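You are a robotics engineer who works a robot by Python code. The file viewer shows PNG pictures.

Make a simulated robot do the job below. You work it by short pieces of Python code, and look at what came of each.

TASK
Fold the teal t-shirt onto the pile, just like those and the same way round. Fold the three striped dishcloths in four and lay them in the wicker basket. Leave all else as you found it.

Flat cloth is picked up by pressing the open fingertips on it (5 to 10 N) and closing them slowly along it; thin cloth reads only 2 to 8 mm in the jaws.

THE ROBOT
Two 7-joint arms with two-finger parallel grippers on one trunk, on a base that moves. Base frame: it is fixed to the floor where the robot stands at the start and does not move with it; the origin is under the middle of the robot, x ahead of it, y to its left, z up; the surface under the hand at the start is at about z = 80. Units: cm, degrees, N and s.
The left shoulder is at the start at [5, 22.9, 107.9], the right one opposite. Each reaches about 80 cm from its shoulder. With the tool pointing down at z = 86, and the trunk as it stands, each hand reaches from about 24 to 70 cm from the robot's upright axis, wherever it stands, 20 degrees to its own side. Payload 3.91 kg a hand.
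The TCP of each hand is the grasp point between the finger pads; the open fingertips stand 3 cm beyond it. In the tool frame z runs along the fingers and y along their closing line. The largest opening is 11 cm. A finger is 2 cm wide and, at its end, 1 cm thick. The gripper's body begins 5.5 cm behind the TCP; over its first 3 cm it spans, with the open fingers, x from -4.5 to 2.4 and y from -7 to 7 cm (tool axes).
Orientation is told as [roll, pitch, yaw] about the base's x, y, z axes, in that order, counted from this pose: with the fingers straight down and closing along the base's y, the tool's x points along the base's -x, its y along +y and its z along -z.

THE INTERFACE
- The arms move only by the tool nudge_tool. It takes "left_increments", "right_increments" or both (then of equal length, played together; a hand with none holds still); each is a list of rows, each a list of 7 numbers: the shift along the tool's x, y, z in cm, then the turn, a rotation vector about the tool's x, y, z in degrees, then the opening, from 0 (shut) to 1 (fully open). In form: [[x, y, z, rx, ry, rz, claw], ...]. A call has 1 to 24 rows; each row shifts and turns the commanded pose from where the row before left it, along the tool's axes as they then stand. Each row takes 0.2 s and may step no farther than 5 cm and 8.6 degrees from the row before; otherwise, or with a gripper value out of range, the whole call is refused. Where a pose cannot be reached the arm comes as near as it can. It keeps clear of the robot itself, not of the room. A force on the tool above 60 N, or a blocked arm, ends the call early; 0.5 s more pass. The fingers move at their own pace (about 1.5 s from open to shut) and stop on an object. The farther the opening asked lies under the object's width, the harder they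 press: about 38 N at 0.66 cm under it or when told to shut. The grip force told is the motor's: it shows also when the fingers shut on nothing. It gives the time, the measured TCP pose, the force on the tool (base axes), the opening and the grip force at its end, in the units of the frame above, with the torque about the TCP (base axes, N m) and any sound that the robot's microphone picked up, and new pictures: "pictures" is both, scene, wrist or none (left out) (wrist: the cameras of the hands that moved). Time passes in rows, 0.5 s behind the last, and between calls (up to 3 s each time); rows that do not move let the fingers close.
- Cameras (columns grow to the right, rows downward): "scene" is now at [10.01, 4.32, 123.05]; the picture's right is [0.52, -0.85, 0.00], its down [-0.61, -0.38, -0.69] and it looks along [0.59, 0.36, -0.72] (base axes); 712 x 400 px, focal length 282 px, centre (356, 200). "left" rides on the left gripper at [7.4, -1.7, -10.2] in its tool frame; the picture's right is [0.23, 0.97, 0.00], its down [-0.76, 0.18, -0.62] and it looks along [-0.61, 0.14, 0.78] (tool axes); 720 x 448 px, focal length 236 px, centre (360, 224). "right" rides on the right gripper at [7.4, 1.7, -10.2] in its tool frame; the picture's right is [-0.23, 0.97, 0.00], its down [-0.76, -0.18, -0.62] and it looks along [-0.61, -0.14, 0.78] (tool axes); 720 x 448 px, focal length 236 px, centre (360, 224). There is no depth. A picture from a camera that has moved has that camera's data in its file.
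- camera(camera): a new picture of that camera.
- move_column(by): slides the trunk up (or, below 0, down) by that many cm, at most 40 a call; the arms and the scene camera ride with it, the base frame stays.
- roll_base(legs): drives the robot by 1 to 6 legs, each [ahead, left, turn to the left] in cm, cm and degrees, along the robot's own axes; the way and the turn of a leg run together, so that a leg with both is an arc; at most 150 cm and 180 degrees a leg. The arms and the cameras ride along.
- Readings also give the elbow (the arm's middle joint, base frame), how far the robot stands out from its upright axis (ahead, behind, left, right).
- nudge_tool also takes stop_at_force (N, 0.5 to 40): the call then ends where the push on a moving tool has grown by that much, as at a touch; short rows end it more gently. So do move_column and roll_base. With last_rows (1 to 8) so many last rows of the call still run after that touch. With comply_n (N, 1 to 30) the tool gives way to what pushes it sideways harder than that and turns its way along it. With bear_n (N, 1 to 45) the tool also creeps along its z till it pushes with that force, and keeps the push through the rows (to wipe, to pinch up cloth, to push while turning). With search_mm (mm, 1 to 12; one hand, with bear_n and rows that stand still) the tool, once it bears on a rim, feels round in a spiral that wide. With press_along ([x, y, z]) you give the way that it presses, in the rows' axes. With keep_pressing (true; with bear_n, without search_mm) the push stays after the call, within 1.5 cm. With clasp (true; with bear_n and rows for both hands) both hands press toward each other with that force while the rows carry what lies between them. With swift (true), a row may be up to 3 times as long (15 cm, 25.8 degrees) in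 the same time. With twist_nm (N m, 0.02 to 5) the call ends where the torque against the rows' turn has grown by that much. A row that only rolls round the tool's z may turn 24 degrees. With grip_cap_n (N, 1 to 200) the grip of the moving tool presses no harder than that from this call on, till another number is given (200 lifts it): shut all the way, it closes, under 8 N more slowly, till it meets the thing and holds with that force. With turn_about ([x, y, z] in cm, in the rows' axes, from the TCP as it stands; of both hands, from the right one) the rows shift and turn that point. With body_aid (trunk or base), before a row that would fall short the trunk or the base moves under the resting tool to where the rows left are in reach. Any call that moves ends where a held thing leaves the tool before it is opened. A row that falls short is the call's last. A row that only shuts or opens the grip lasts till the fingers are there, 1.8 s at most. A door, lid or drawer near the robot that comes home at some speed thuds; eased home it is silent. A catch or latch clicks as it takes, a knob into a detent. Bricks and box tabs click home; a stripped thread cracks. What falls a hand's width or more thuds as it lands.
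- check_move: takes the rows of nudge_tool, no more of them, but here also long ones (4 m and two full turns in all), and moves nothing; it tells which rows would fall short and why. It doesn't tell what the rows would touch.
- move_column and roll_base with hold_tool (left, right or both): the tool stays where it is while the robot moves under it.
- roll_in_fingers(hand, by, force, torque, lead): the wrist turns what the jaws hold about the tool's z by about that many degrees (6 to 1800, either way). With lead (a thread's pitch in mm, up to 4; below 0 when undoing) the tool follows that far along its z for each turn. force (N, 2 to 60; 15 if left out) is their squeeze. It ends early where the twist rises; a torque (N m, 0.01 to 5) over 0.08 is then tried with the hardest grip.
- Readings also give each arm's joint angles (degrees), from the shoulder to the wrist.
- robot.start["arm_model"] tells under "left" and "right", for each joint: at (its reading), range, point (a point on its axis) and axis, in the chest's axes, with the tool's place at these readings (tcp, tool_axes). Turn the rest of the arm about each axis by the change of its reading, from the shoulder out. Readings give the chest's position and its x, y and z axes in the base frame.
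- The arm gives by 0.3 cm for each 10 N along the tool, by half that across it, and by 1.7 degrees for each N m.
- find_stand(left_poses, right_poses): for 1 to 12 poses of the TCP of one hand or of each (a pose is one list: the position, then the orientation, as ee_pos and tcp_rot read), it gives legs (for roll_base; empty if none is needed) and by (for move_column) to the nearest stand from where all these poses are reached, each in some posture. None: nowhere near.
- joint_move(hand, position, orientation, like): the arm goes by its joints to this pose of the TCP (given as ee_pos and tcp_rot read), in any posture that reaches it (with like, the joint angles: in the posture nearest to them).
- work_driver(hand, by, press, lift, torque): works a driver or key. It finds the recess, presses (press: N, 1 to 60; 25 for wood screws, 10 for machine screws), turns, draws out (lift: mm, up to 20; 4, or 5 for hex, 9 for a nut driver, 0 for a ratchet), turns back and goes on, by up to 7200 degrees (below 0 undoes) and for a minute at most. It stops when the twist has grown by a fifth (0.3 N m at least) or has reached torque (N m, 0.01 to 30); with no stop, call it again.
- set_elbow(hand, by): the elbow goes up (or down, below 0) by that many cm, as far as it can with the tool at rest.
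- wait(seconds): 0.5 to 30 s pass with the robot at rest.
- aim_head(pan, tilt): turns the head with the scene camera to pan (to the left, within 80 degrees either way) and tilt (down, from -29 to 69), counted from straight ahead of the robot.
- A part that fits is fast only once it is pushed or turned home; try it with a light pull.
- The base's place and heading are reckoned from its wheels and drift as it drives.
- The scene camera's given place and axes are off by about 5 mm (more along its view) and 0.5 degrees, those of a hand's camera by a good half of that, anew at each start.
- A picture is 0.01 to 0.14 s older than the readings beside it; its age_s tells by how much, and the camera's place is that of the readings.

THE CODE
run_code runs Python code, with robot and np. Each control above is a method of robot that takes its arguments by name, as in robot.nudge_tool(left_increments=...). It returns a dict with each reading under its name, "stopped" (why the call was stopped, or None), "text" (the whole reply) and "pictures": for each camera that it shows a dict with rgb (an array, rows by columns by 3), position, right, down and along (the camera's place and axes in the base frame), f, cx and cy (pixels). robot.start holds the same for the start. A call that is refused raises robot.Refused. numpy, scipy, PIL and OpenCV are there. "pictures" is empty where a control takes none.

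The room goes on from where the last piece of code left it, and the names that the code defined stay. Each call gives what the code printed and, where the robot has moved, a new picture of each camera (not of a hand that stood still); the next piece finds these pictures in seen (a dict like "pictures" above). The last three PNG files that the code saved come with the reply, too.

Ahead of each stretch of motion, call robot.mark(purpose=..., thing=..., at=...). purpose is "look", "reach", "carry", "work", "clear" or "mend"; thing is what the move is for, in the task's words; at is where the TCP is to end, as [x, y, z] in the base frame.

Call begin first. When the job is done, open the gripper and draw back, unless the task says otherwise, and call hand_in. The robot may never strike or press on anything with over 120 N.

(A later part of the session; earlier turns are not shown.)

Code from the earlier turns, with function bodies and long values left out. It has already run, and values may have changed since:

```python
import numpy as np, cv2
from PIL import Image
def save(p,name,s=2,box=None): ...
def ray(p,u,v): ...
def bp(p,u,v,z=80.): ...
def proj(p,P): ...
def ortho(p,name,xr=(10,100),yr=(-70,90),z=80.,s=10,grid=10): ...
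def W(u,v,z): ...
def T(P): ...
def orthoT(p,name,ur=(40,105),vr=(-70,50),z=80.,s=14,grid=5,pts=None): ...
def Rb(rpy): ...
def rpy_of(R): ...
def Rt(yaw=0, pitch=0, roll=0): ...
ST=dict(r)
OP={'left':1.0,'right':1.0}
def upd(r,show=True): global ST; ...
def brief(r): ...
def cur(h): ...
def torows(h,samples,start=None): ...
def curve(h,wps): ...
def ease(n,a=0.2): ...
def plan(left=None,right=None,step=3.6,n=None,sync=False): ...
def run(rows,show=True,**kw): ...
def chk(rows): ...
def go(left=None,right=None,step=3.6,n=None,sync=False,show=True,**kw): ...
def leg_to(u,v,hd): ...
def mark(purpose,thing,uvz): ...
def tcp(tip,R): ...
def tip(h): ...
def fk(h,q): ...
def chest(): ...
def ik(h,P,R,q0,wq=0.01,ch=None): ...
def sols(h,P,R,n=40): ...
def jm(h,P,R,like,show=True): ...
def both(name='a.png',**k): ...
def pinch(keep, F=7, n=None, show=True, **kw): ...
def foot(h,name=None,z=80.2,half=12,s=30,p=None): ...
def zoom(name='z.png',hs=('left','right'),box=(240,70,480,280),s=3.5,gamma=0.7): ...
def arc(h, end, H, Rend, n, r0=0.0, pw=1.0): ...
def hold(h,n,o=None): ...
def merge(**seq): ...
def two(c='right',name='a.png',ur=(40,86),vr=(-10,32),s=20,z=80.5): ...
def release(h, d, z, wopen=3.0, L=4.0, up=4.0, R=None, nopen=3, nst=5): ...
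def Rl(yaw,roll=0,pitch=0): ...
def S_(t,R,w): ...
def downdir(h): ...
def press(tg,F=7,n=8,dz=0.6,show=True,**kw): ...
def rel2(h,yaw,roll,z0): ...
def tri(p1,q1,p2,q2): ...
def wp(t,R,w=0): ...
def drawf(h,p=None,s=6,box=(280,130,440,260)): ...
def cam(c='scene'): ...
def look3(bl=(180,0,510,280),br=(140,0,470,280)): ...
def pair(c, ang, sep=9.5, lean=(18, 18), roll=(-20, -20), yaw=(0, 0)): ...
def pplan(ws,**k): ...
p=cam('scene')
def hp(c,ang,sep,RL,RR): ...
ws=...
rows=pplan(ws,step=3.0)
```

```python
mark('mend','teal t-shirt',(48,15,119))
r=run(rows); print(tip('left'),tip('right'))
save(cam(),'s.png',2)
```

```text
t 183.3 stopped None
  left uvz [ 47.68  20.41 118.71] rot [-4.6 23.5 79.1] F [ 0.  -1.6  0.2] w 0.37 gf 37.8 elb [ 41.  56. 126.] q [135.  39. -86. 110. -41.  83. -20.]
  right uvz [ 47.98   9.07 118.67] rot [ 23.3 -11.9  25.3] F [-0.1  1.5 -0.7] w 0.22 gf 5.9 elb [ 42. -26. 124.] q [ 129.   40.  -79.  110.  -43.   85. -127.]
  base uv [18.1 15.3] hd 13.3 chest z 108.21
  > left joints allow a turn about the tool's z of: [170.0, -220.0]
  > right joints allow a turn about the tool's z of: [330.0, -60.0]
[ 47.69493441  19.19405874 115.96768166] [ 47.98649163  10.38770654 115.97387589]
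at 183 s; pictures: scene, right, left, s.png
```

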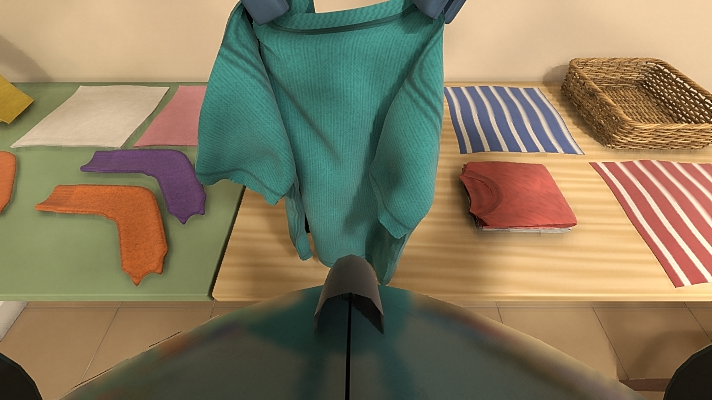

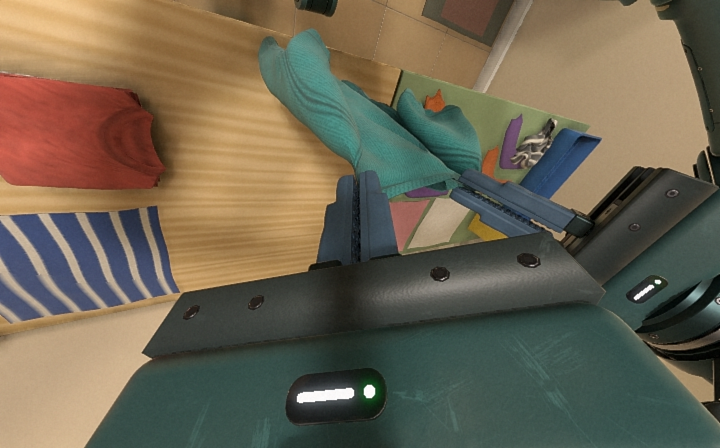

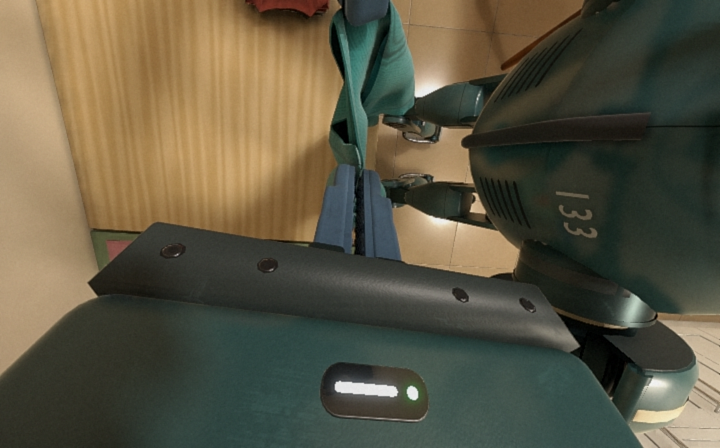

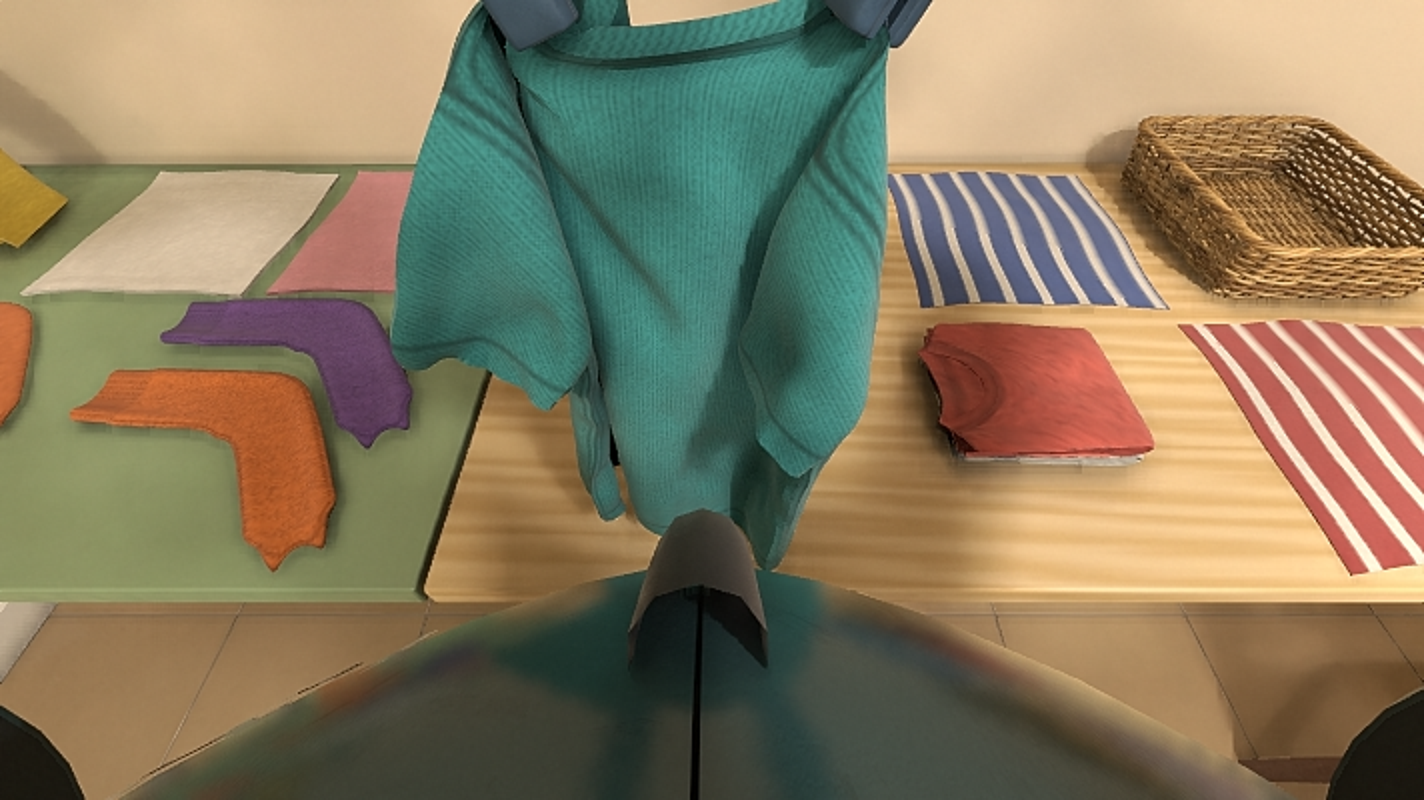

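```python
ws=[hp((50,15,112.5),90,9.5,Rt(80,0,-24),Rt(28,0,26)),
    hp((60,15,105),90,9.5,Rt(82,-2,-24),Rt(32,-2,26)),
    hp((70,15,96),90,9.5,Rt(85,-6,-24),Rt(35,-6,26)),
    hp((77.5,15,87.5),90,9.5,Rt(85,-10,-24),Rt(35,-10,26)),
    hp((81,15,82.2),90,9.5,Rt(85,-12,-24),Rt(35,-12,26)),
   ]
rows=pplan(ws,step=2.8); c=chk(rows)
if 'every row' in c['text']:
    mark('mend','teal t-shirt',(81,15,85)); r=run(rows); print(tip('left'),tip('right'))
    save(cam(),'s.png',3,(200,50,520,310)); orthoT(cam(),'o.png',ur=(40,92),vr=(-10,40),s=18)
```

```text
rows 20 | right hand would fall short: row 16, 17, 18, 19, 20 (row 16: joint 7 at its end (1 is at the shoulder); short by 0.5 cm and 0.0 degrees; another posture of the arm reaches the last pose; with body_aid the robot looks for a place from which the rows are in reach)
at 184 s; pictures: scene
```

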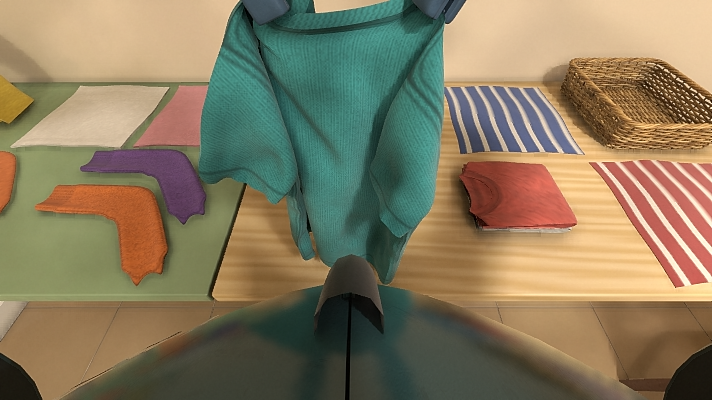

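```python
for ye in (25,18,10,0):
    ws=[hp((50,15,112.5),90,9.5,Rt(80,0,-24),Rt(28,0,26)),
        hp((60,15,105),90,9.5,Rt(82,-2,-24),Rt(28,-2,26)),
        hp((70,15,96),90,9.5,Rt(85,-6,-25),Rt((28+ye)/2,-6,27)),
        hp((77.5,15,87.5),90,9.5,Rt(85,-10,-26),Rt(ye,-10,28)),
        hp((81,15,82.2),90,9.5,Rt(85,-12,-26),Rt(ye,-12,28)),
       ]
    rows=pplan(ws,step=2.8); c=chk(rows)
    if 'every row' in c['text']:
        mark('mend','teal t-shirt',(81,15,85)); r=run(rows); print(tip('left'),tip('right'))
        save(cam(),'s.png',3,(200,50,520,310)); orthoT(cam(),'o.png',ur=(40,92),vr=(-10,40),s=18); break
```

```text
rows 20 | right hand would fall short: row 19, 20 (row 19: joint 7 at its end (1 is at the shoulder); short by 0.8 cm and 0.0 degrees; another posture of the arm reaches the last pose; with body_aid the robot looks for a place from which the rows are in reach)
rows 20 | every row is in reach
t 188.6 stopped None
  left uvz [80.02 20.51 84.85] rot [-15.6  24.6  78.5] F [ 0.1 -2.3  3.5] w 0.37 gf 38.3 elb [ 53.  47. 107.] q [  89.   20. -102.   61.  -69.   53.  -64.]
  right uvz [80.42  8.91 84.82] rot [ 23.5 -19.9  17.1] F [-0.3  2.6 -0.1] w 0.26 gf 5.5 elb [ 52. -17. 106.] q [  85.   20.  -96.   58.  -71.   56. -170.]
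  base uv [18.1 15.3] hd 13.3 chest z 108.4
  > left joints allow a turn about the tool's z of: [110.0, -260.0]
  > right joints allow a turn about the tool's z of: [360.0, 0.0]
[80.56970316 19.17139398 82.22277345] [80.96734811 10.32699393 82.2330979 ]
at 189 s; pictures: scene, right, left, s.png, o.png
```

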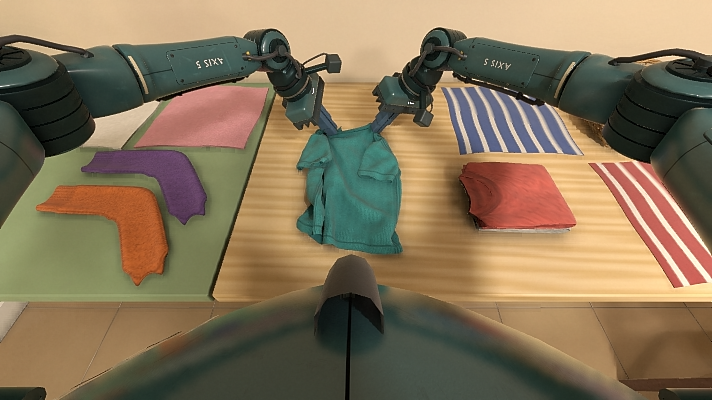

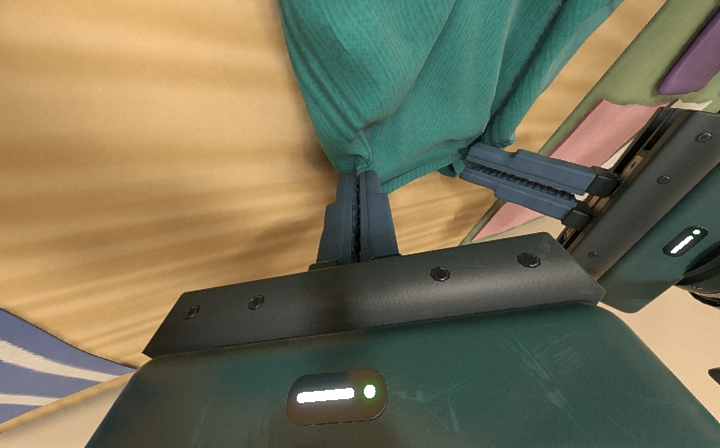

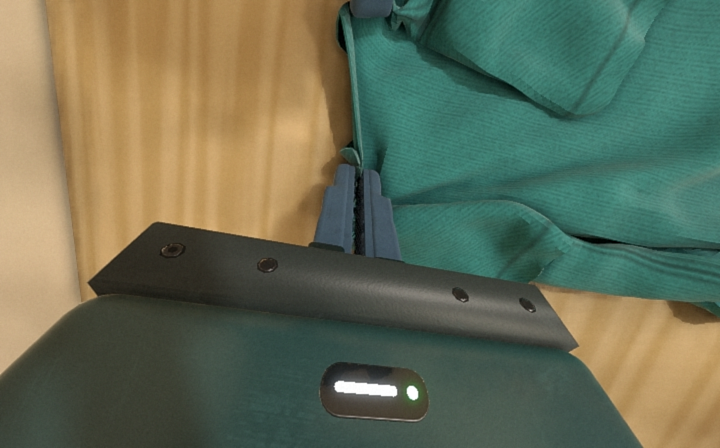

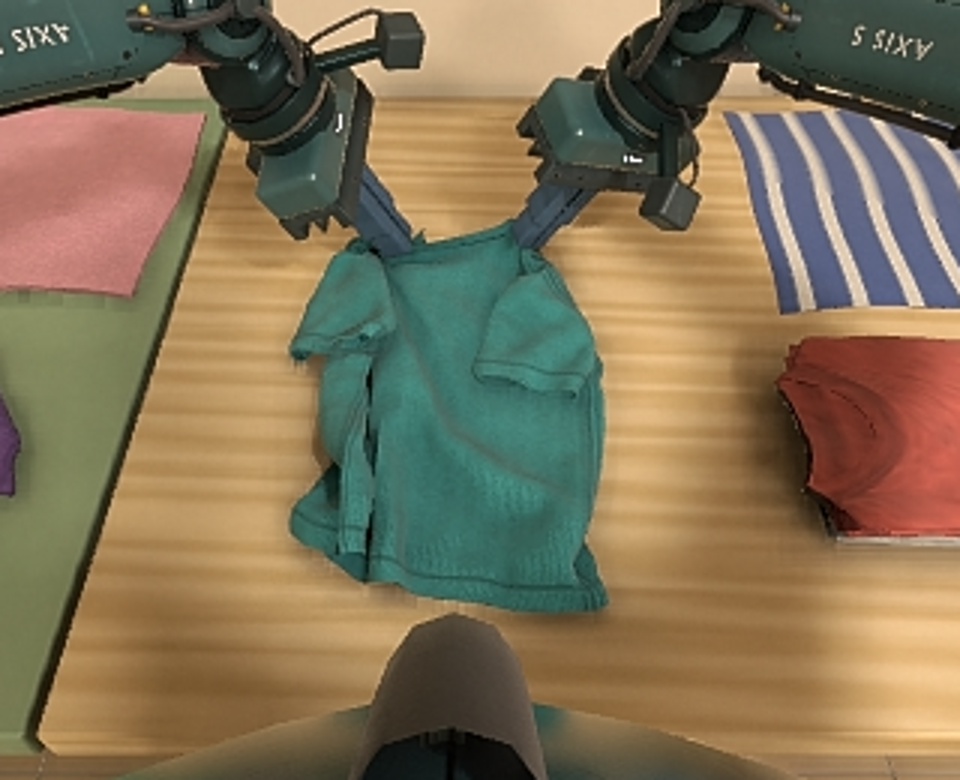

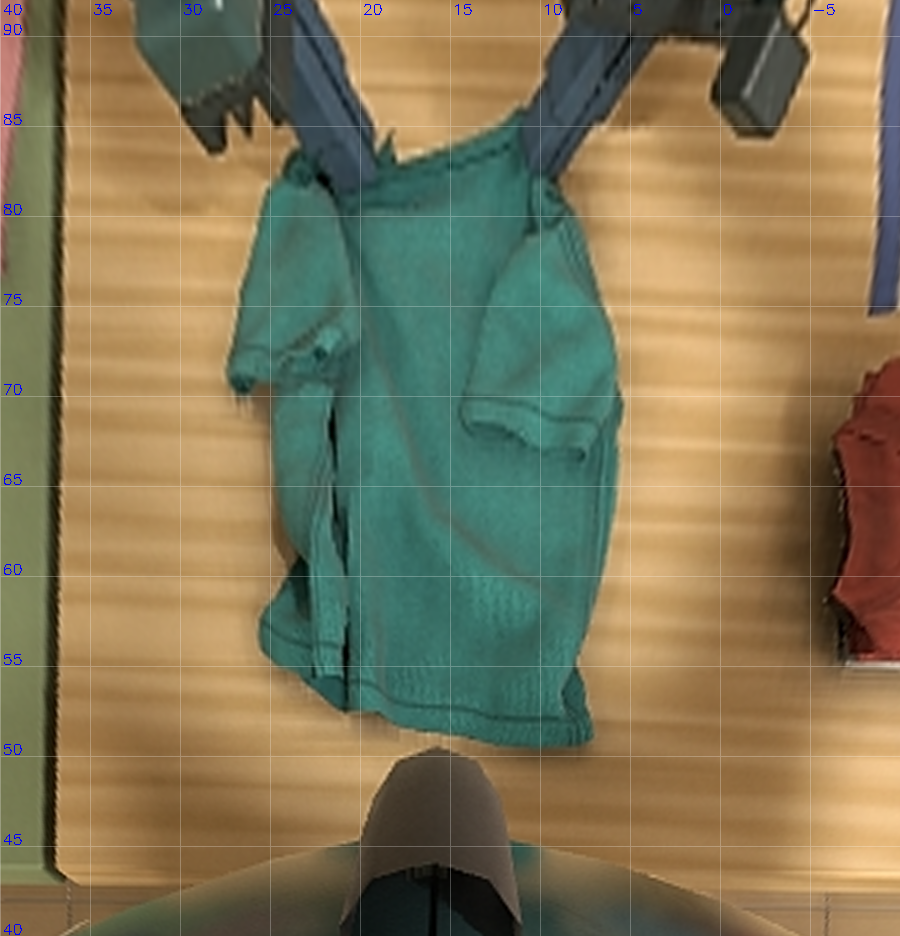

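```python
tl,tr=tip('left'),tip('right'); RL0=cur('left')[1]; RR0=cur('right')[1]
mark('clear','teal t-shirt',(81,15,90))
rows={'left':torows('left',[S_(tl+[0,0,dz],RL0,w) for dz,w in((-0.2,1.0),(-0.3,1.8),(-0.2,2.6),(0.5,2.8),(2,2.8))]),
      'right':torows('right',[S_(tr+[0,0,dz],RR0,w) for dz,w in((-0.2,1.0),(-0.3,1.8),(-0.2,2.6),(0.5,2.8),(2,2.8))])}
r=run(rows,False)
rows=plan(left=[wp((79.5,22,89),Rt(80,-10,-20),2.8),wp((72,28,93),Rt(70,0,-10),3)],
          right=[wp((79.5,7,89),Rt(10,-10,24),3),wp((70,-8,93),Rt(-45,-4,10),6),wp((61.4,-18.5,88),Rt(-90,0,0),8)])
c=chk(rows)
if 'every row' in c['text']:
    mark('mend','pile',(61.4,-18.5,91)); r=run(rows)
    p=cam(); save(p,'s.png',3,(240,80,620,300)); orthoT(p,'o.png',ur=(42,90),vr=(-30,40),s=18); foot('right','f.png',z=83,half=16,s=24)
```

```text
rows 22 | every row is in reach
t 195.1 stopped None
  left uvz [71.99 28.57 95.93] rot [-3.7  9.5 69.7] F [-0.1 -0.3  0. ] w 2.92 gf 0.1 elb [ 50.  52. 116.] q [ 107.   31. -105.   79.  -68.   80.  -65.]
  right uvz [ 61.33 -18.48  91.08] rot [  0.    0.1 -90. ] F [ 0.2 -0.  -0.2] w 7.92 gf 0.0 elb [ 36. -35. 114.] q [ 118.   64. -121.  105.  -80.   81.  -53.]
  base uv [18.1 15.3] hd 13.3 chest z 108.19
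  > left joints allow a turn about the tool's z of: [110.0, -250.0]
  > right joints allow a turn about the tool's z of: [220.0, -120.0]
at 195 s; pictures: scene, right, left, s.png, o.png, f.png
```

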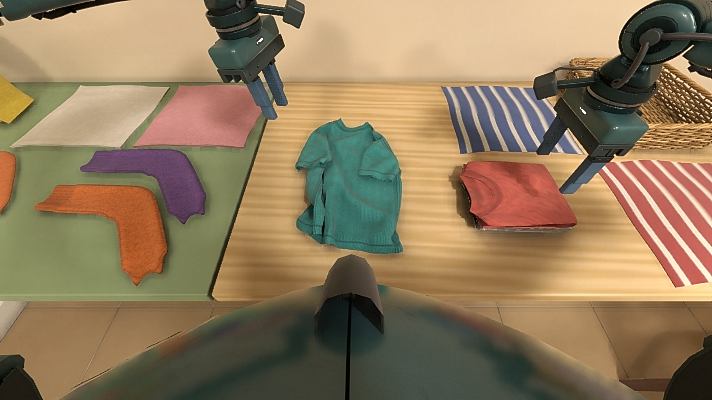

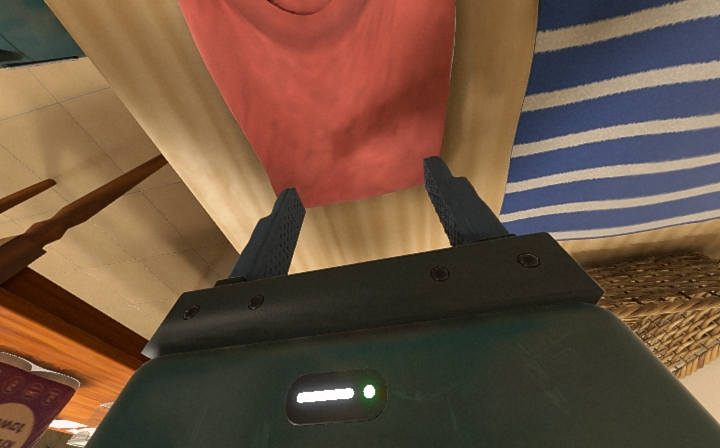

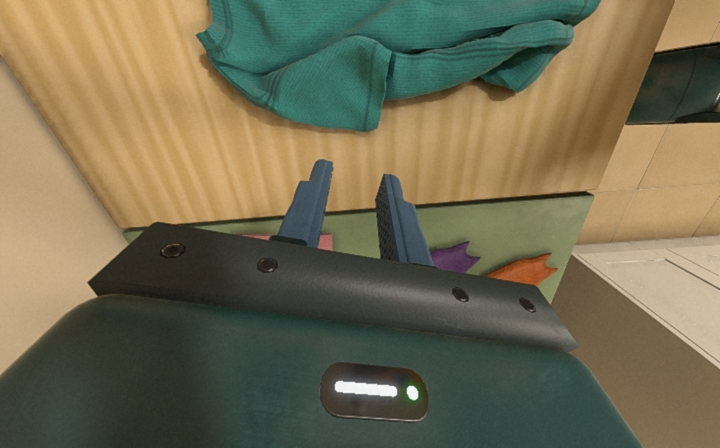

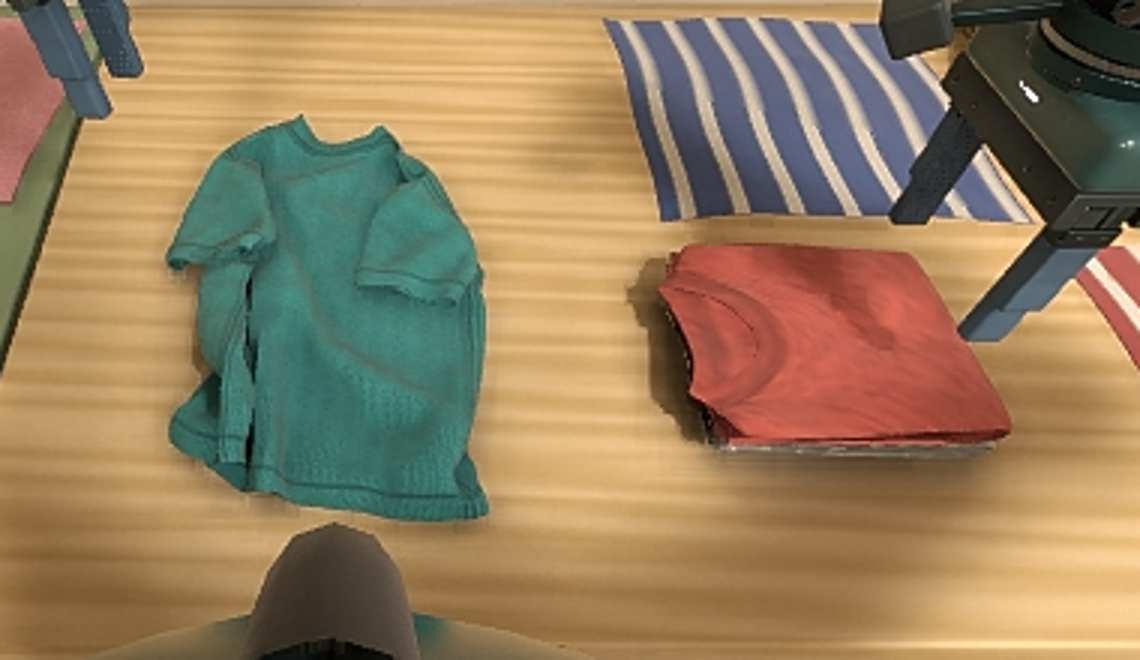

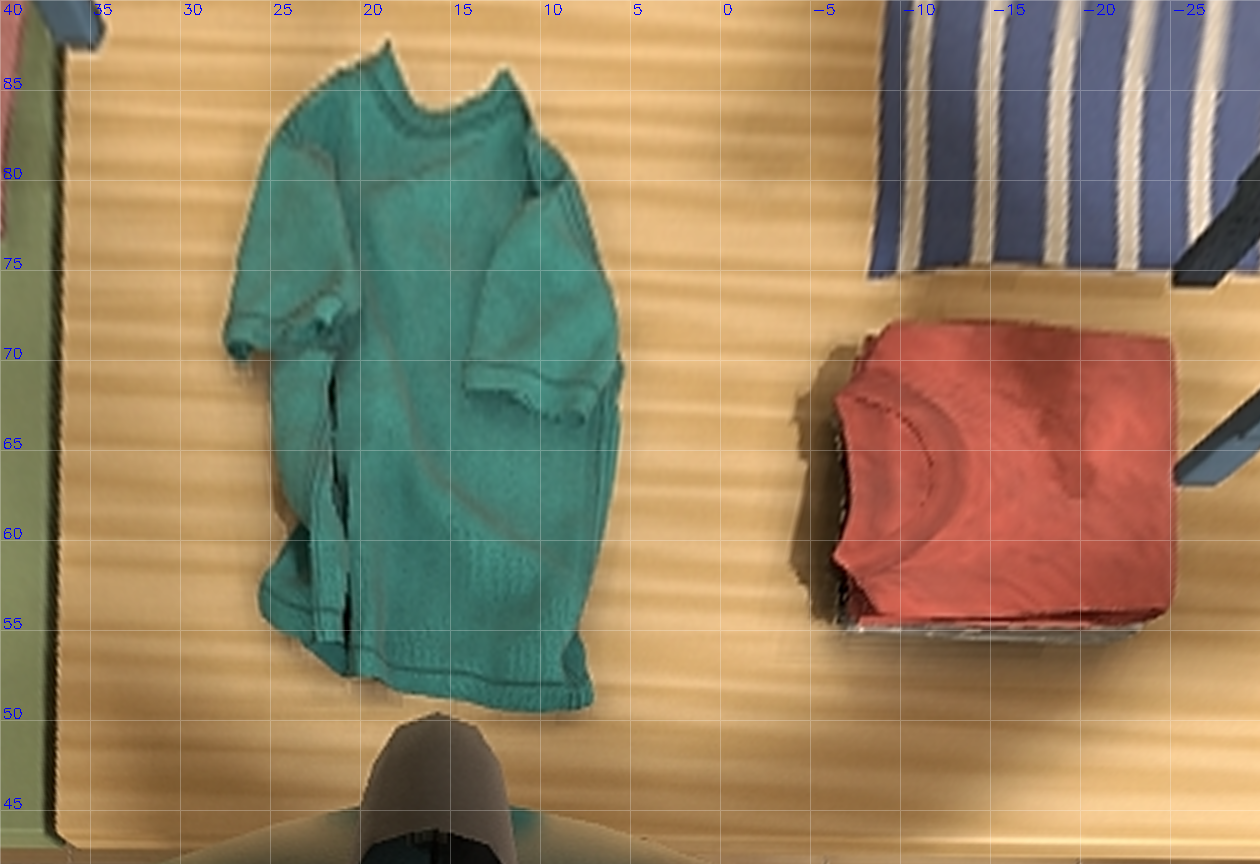

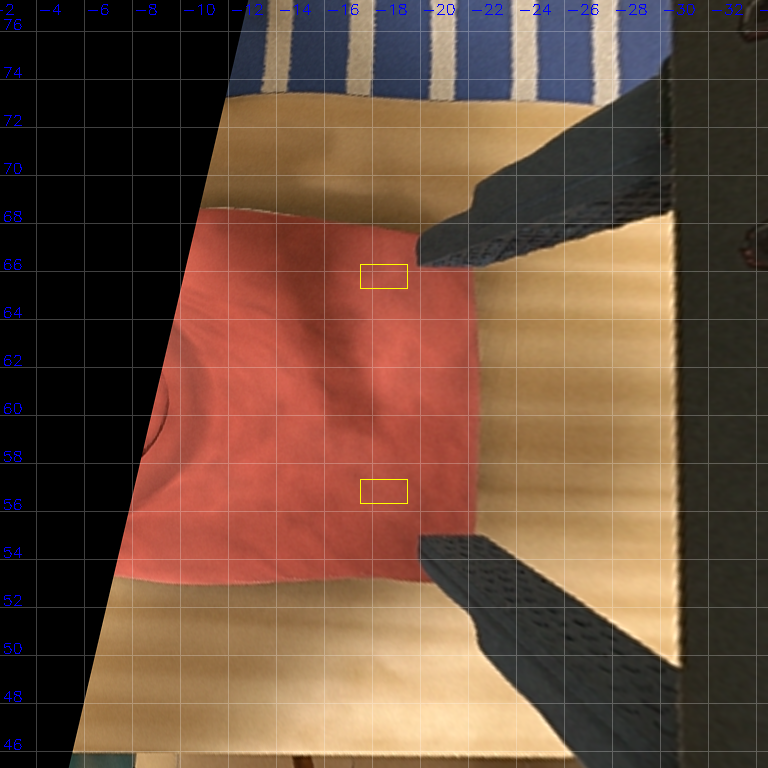

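```python
mark('mend','pile',(60.8,-23.3,85))
R=Rt(-90,0,0)
r=go(right=[wp((60.8,-18.3,84.0),R,8)],n=3,show=False)
r=press({'right':None},F=4,n=6,dz=0.6); print(tip('right'))
p0,R0=cur('right')
rows={'right':torows('right',[(p0+W(0,-5.0*s,0),R0,OP['right']) for s in ease(9)])}
r=run(rows,bear_n=4); print(tip('right'))
p=cam(); save(p,'s.png',4,(400,100,680,290)); orthoT(p,'o.png',ur=(45,80),vr=(-40,0),s=22,z=83.2)
```

```text
t 197.4 stopped None
  left uvz [71.98 28.56 95.93] rot [-3.7  9.5 69.7] F [0.  0.  0.1] w 2.92 gf 0.0 elb [ 50.  52. 116.] q [ 107.   31. -105.   79.  -68.   80.  -65.]
  right uvz [ 60.85 -18.24  86.74] rot [  0.1  -0.3 -90. ] F [-0.9 -0.6  6.1] w 7.92 gf 0.1 elb [ 37. -35. 113.] q [ 112.   64. -122.  107.  -84.   76.  -51.]
  base uv [18.1 15.3] hd 13.3 chest z 108.19
  > right joints allow a turn about the tool's z of: [220.0, -120.0]
[ 60.85927553 -18.25955263  83.74004569]
t 199.6 stopped None
  left uvz [71.99 28.55 95.93] rot [-3.7  9.5 69.7] F [ 0.  -0.3  0.2] w 2.92 gf 0.1 elb [ 50.  52. 116.] q [ 107.   31. -105.   79.  -68.   80.  -65.]
  right uvz [ 60.77 -23.27  86.73] rot [  0.1  -0.3 -90. ] F [0.3 1.2 2.8] w 7.92 gf 0.1 elb [ 34. -36. 112.] q [ 112.   70. -122.  103.  -85.   78.  -60.]
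  base uv [18.1 15.3] hd 13.3 chest z 108.19
  > right joints allow a turn about the tool's z of: [230.0, -110.0]
[ 60.77999537 -23.28979265  83.73004569]
at 200 s; pictures: scene, right, s.png, o.png
```

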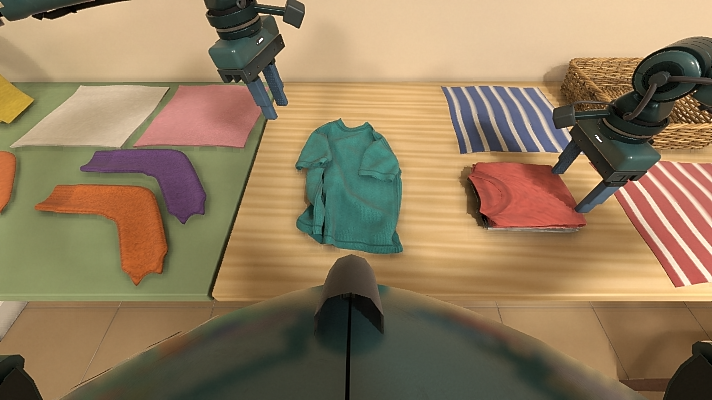

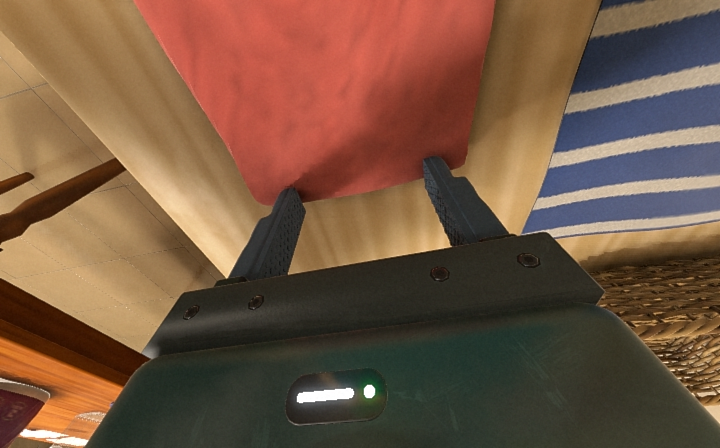

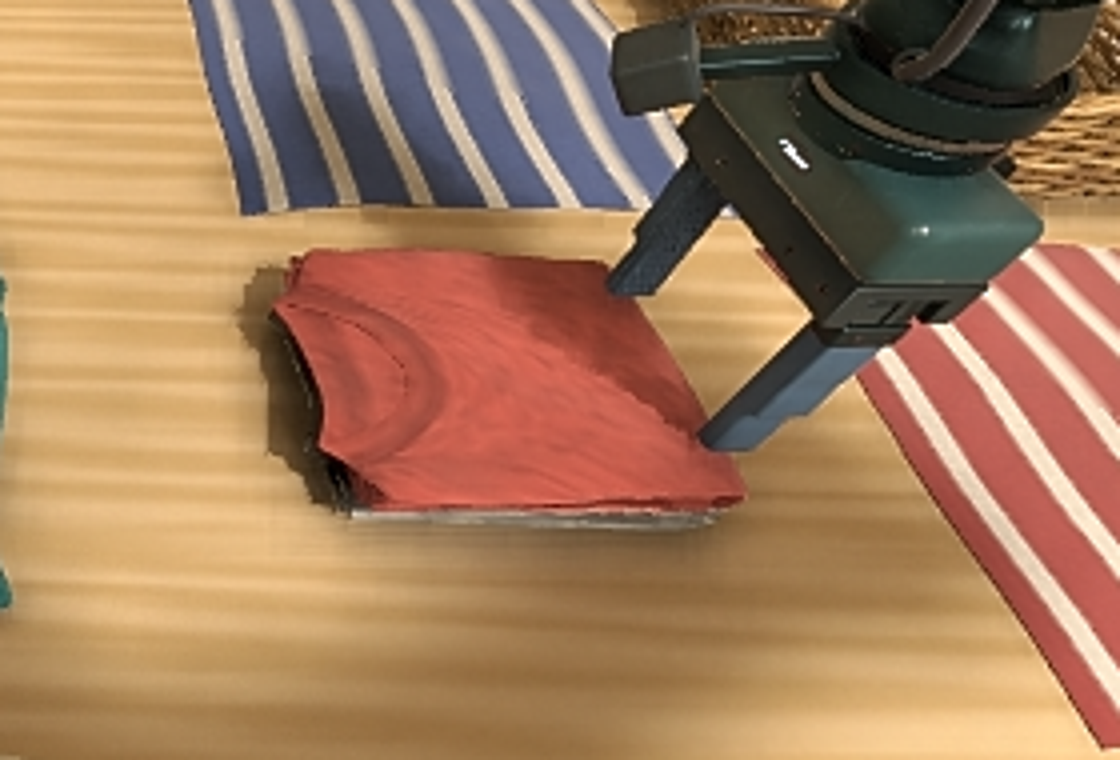

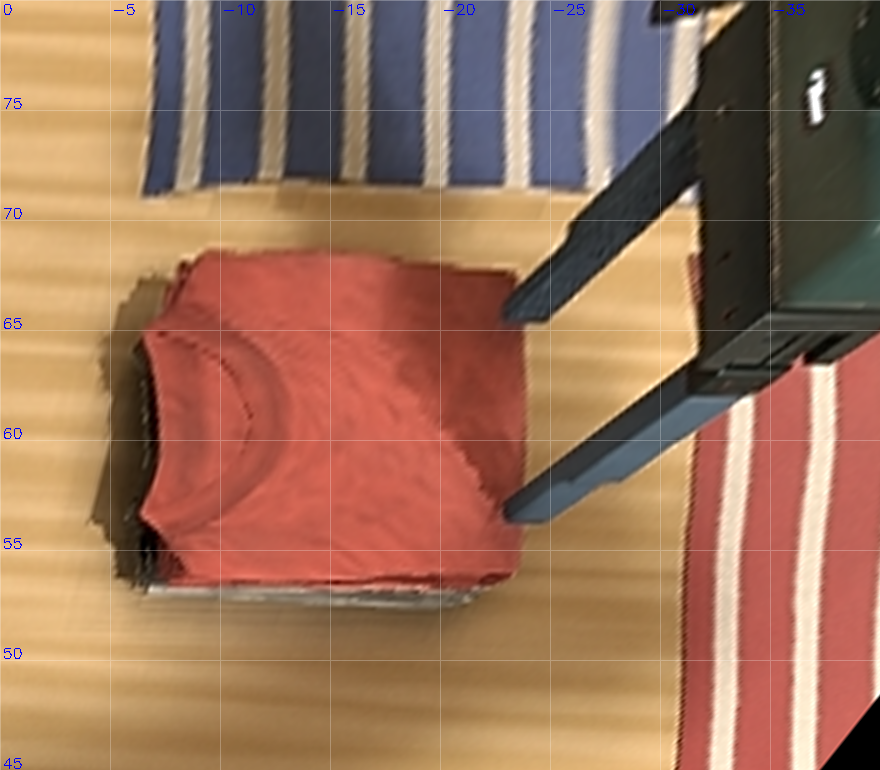

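```python
mark('mend','pile',(60.8,-8.9,84.3))
R=Rt(-90,0,0)
r=go(right=[wp((60.8,-22.5,85.6),R,8),wp((60.8,-14,87),R,9),wp((60.8,-5,86.2),R,10),wp((60.8,-3.3,84),R,10),wp((60.8,-3.6,81.5),R,10)],step=3.0,show=False)
r=go(right=[wp((60.8,-8.9,81.4),R,10)],n=7)
p=cam(); save(p,'s.png',4,(400,100,680,290)); orthoT(p,'o.png',ur=(45,80),vr=(-40,0),s=22,z=83.2)
```

```text
t 203.6 stopped None
  left uvz [72.   28.55 95.93] rot [-3.7  9.5 69.7] F [-0.1  0.1  0.1] w 2.92 gf 0.1 elb [ 50.  52. 116.] q [ 107.   31. -105.   79.  -68.   80.  -65.]
  right uvz [60.76 -8.84 84.5 ] rot [ -0.2  -0.2 -89.7] F [0.3 0.8 0.5] w 10.1 gf 0.0 elb [ 43. -31. 113.] q [ 107.   51. -120.  110.  -85.   71.  -36.]
  base uv [18.1 15.3] hd 13.3 chest z 108.14
  > right joints allow a turn about the tool's z of: [210.0, -130.0]
at 204 s; pictures: scene, right, s.png, o.png
```

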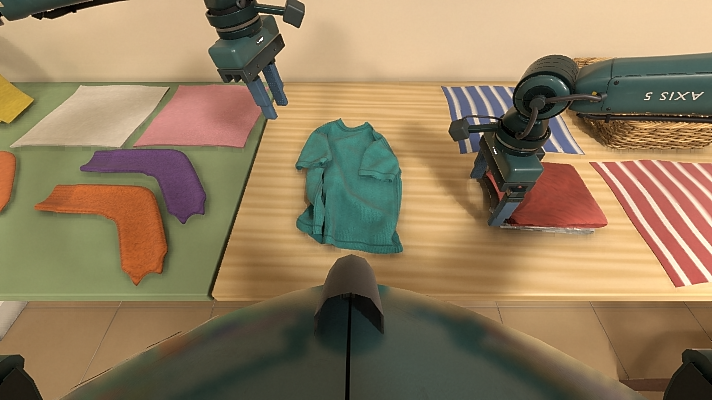

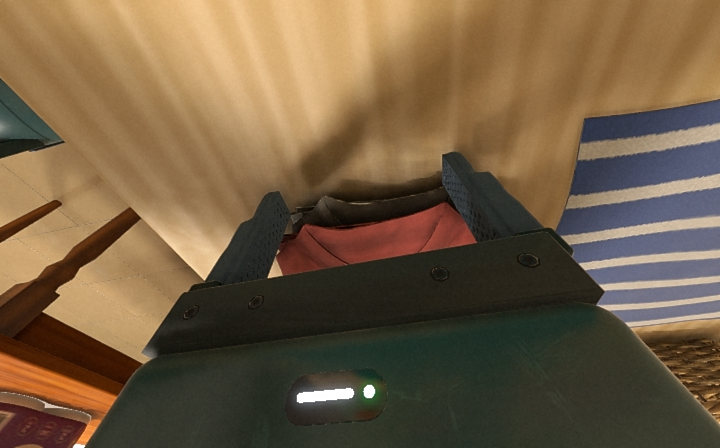

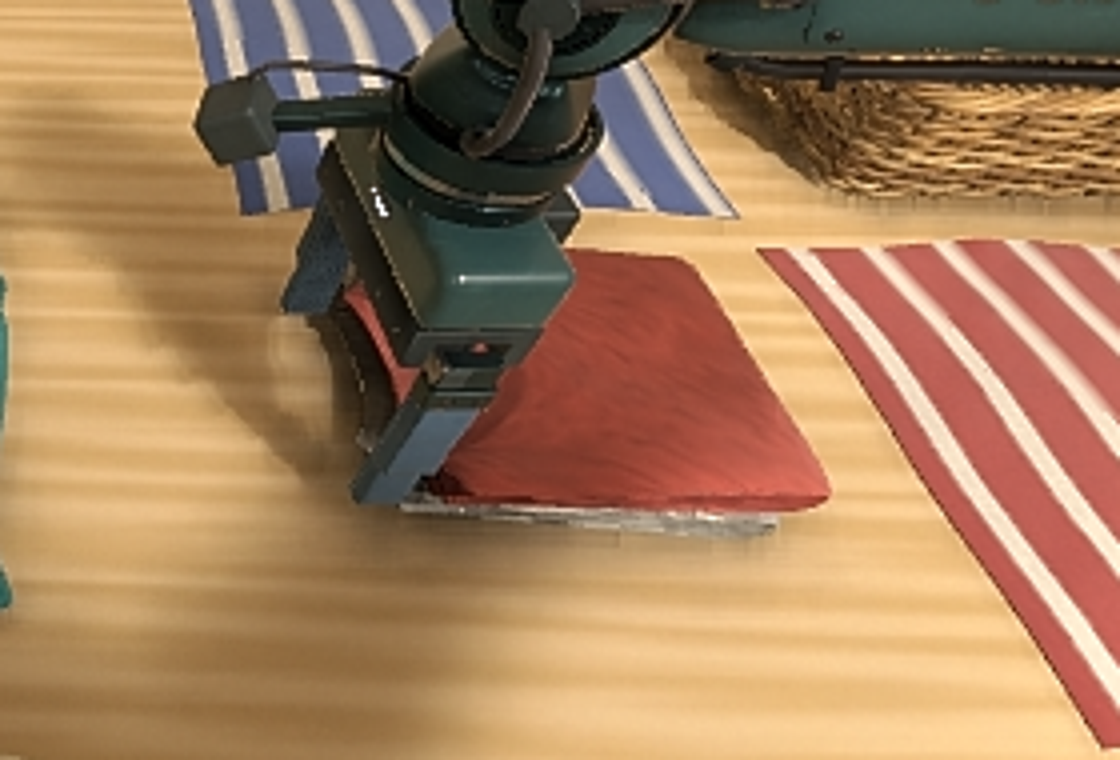

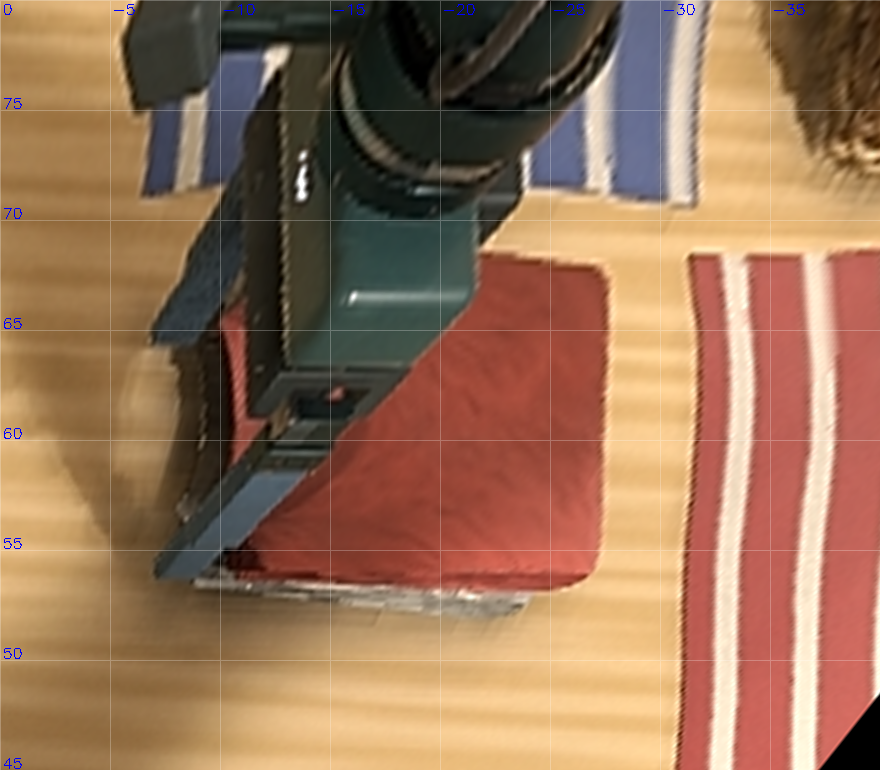

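```python
R=Rt(-90,0,0)
rows=plan(right=[wp((60.8,-6.3,81.8),R,10),wp((60.8,-4,86),R,9),wp((62,3,90),R,5),wp((63,9,90),Rt(-95,0,5),3.2)])
c=chk(rows)
mark('reach','teal t-shirt',(63,9,93)); r=run(rows)
pl,pr=cam('left'),cam('right')
save(pl,'l.png',3,(180,0,620,170)); save(pr,'r.png',2)
Image.fromarray(np.hstack([orthoT(pl,None,ur=(48,90),vr=(2,32),s=24,z=81),orthoT(pr,None,ur=(48,90),vr=(-2,28),s=24,z=81)])).save('o.png')
```

```text
rows 7 | every row is in reach
t 205.5 stopped None
  left uvz [72.   28.55 95.92] rot [-3.7  9.5 69.7] F [ 0.   0.1 -0.1] w 2.92 gf 0.0 elb [ 50.  52. 116.] q [ 107.   31. -105.   79.  -68.   79.  -65.]
  right uvz [63.06  8.7  92.94] rot [ -0.3   4.7 -95.3] F [ 0.5 -0.   0. ] w 3.18 gf 0.1 elb [ 50. -19. 118.] q [ 110.   25. -109.   98.  -72.   74.  -18.]
  base uv [18.1 15.3] hd 13.3 chest z 108.26
  > right joints allow a turn about the tool's z of: [210.0, -150.0]
at 205 s; pictures: scene, right, l.png, r.png, o.png
```

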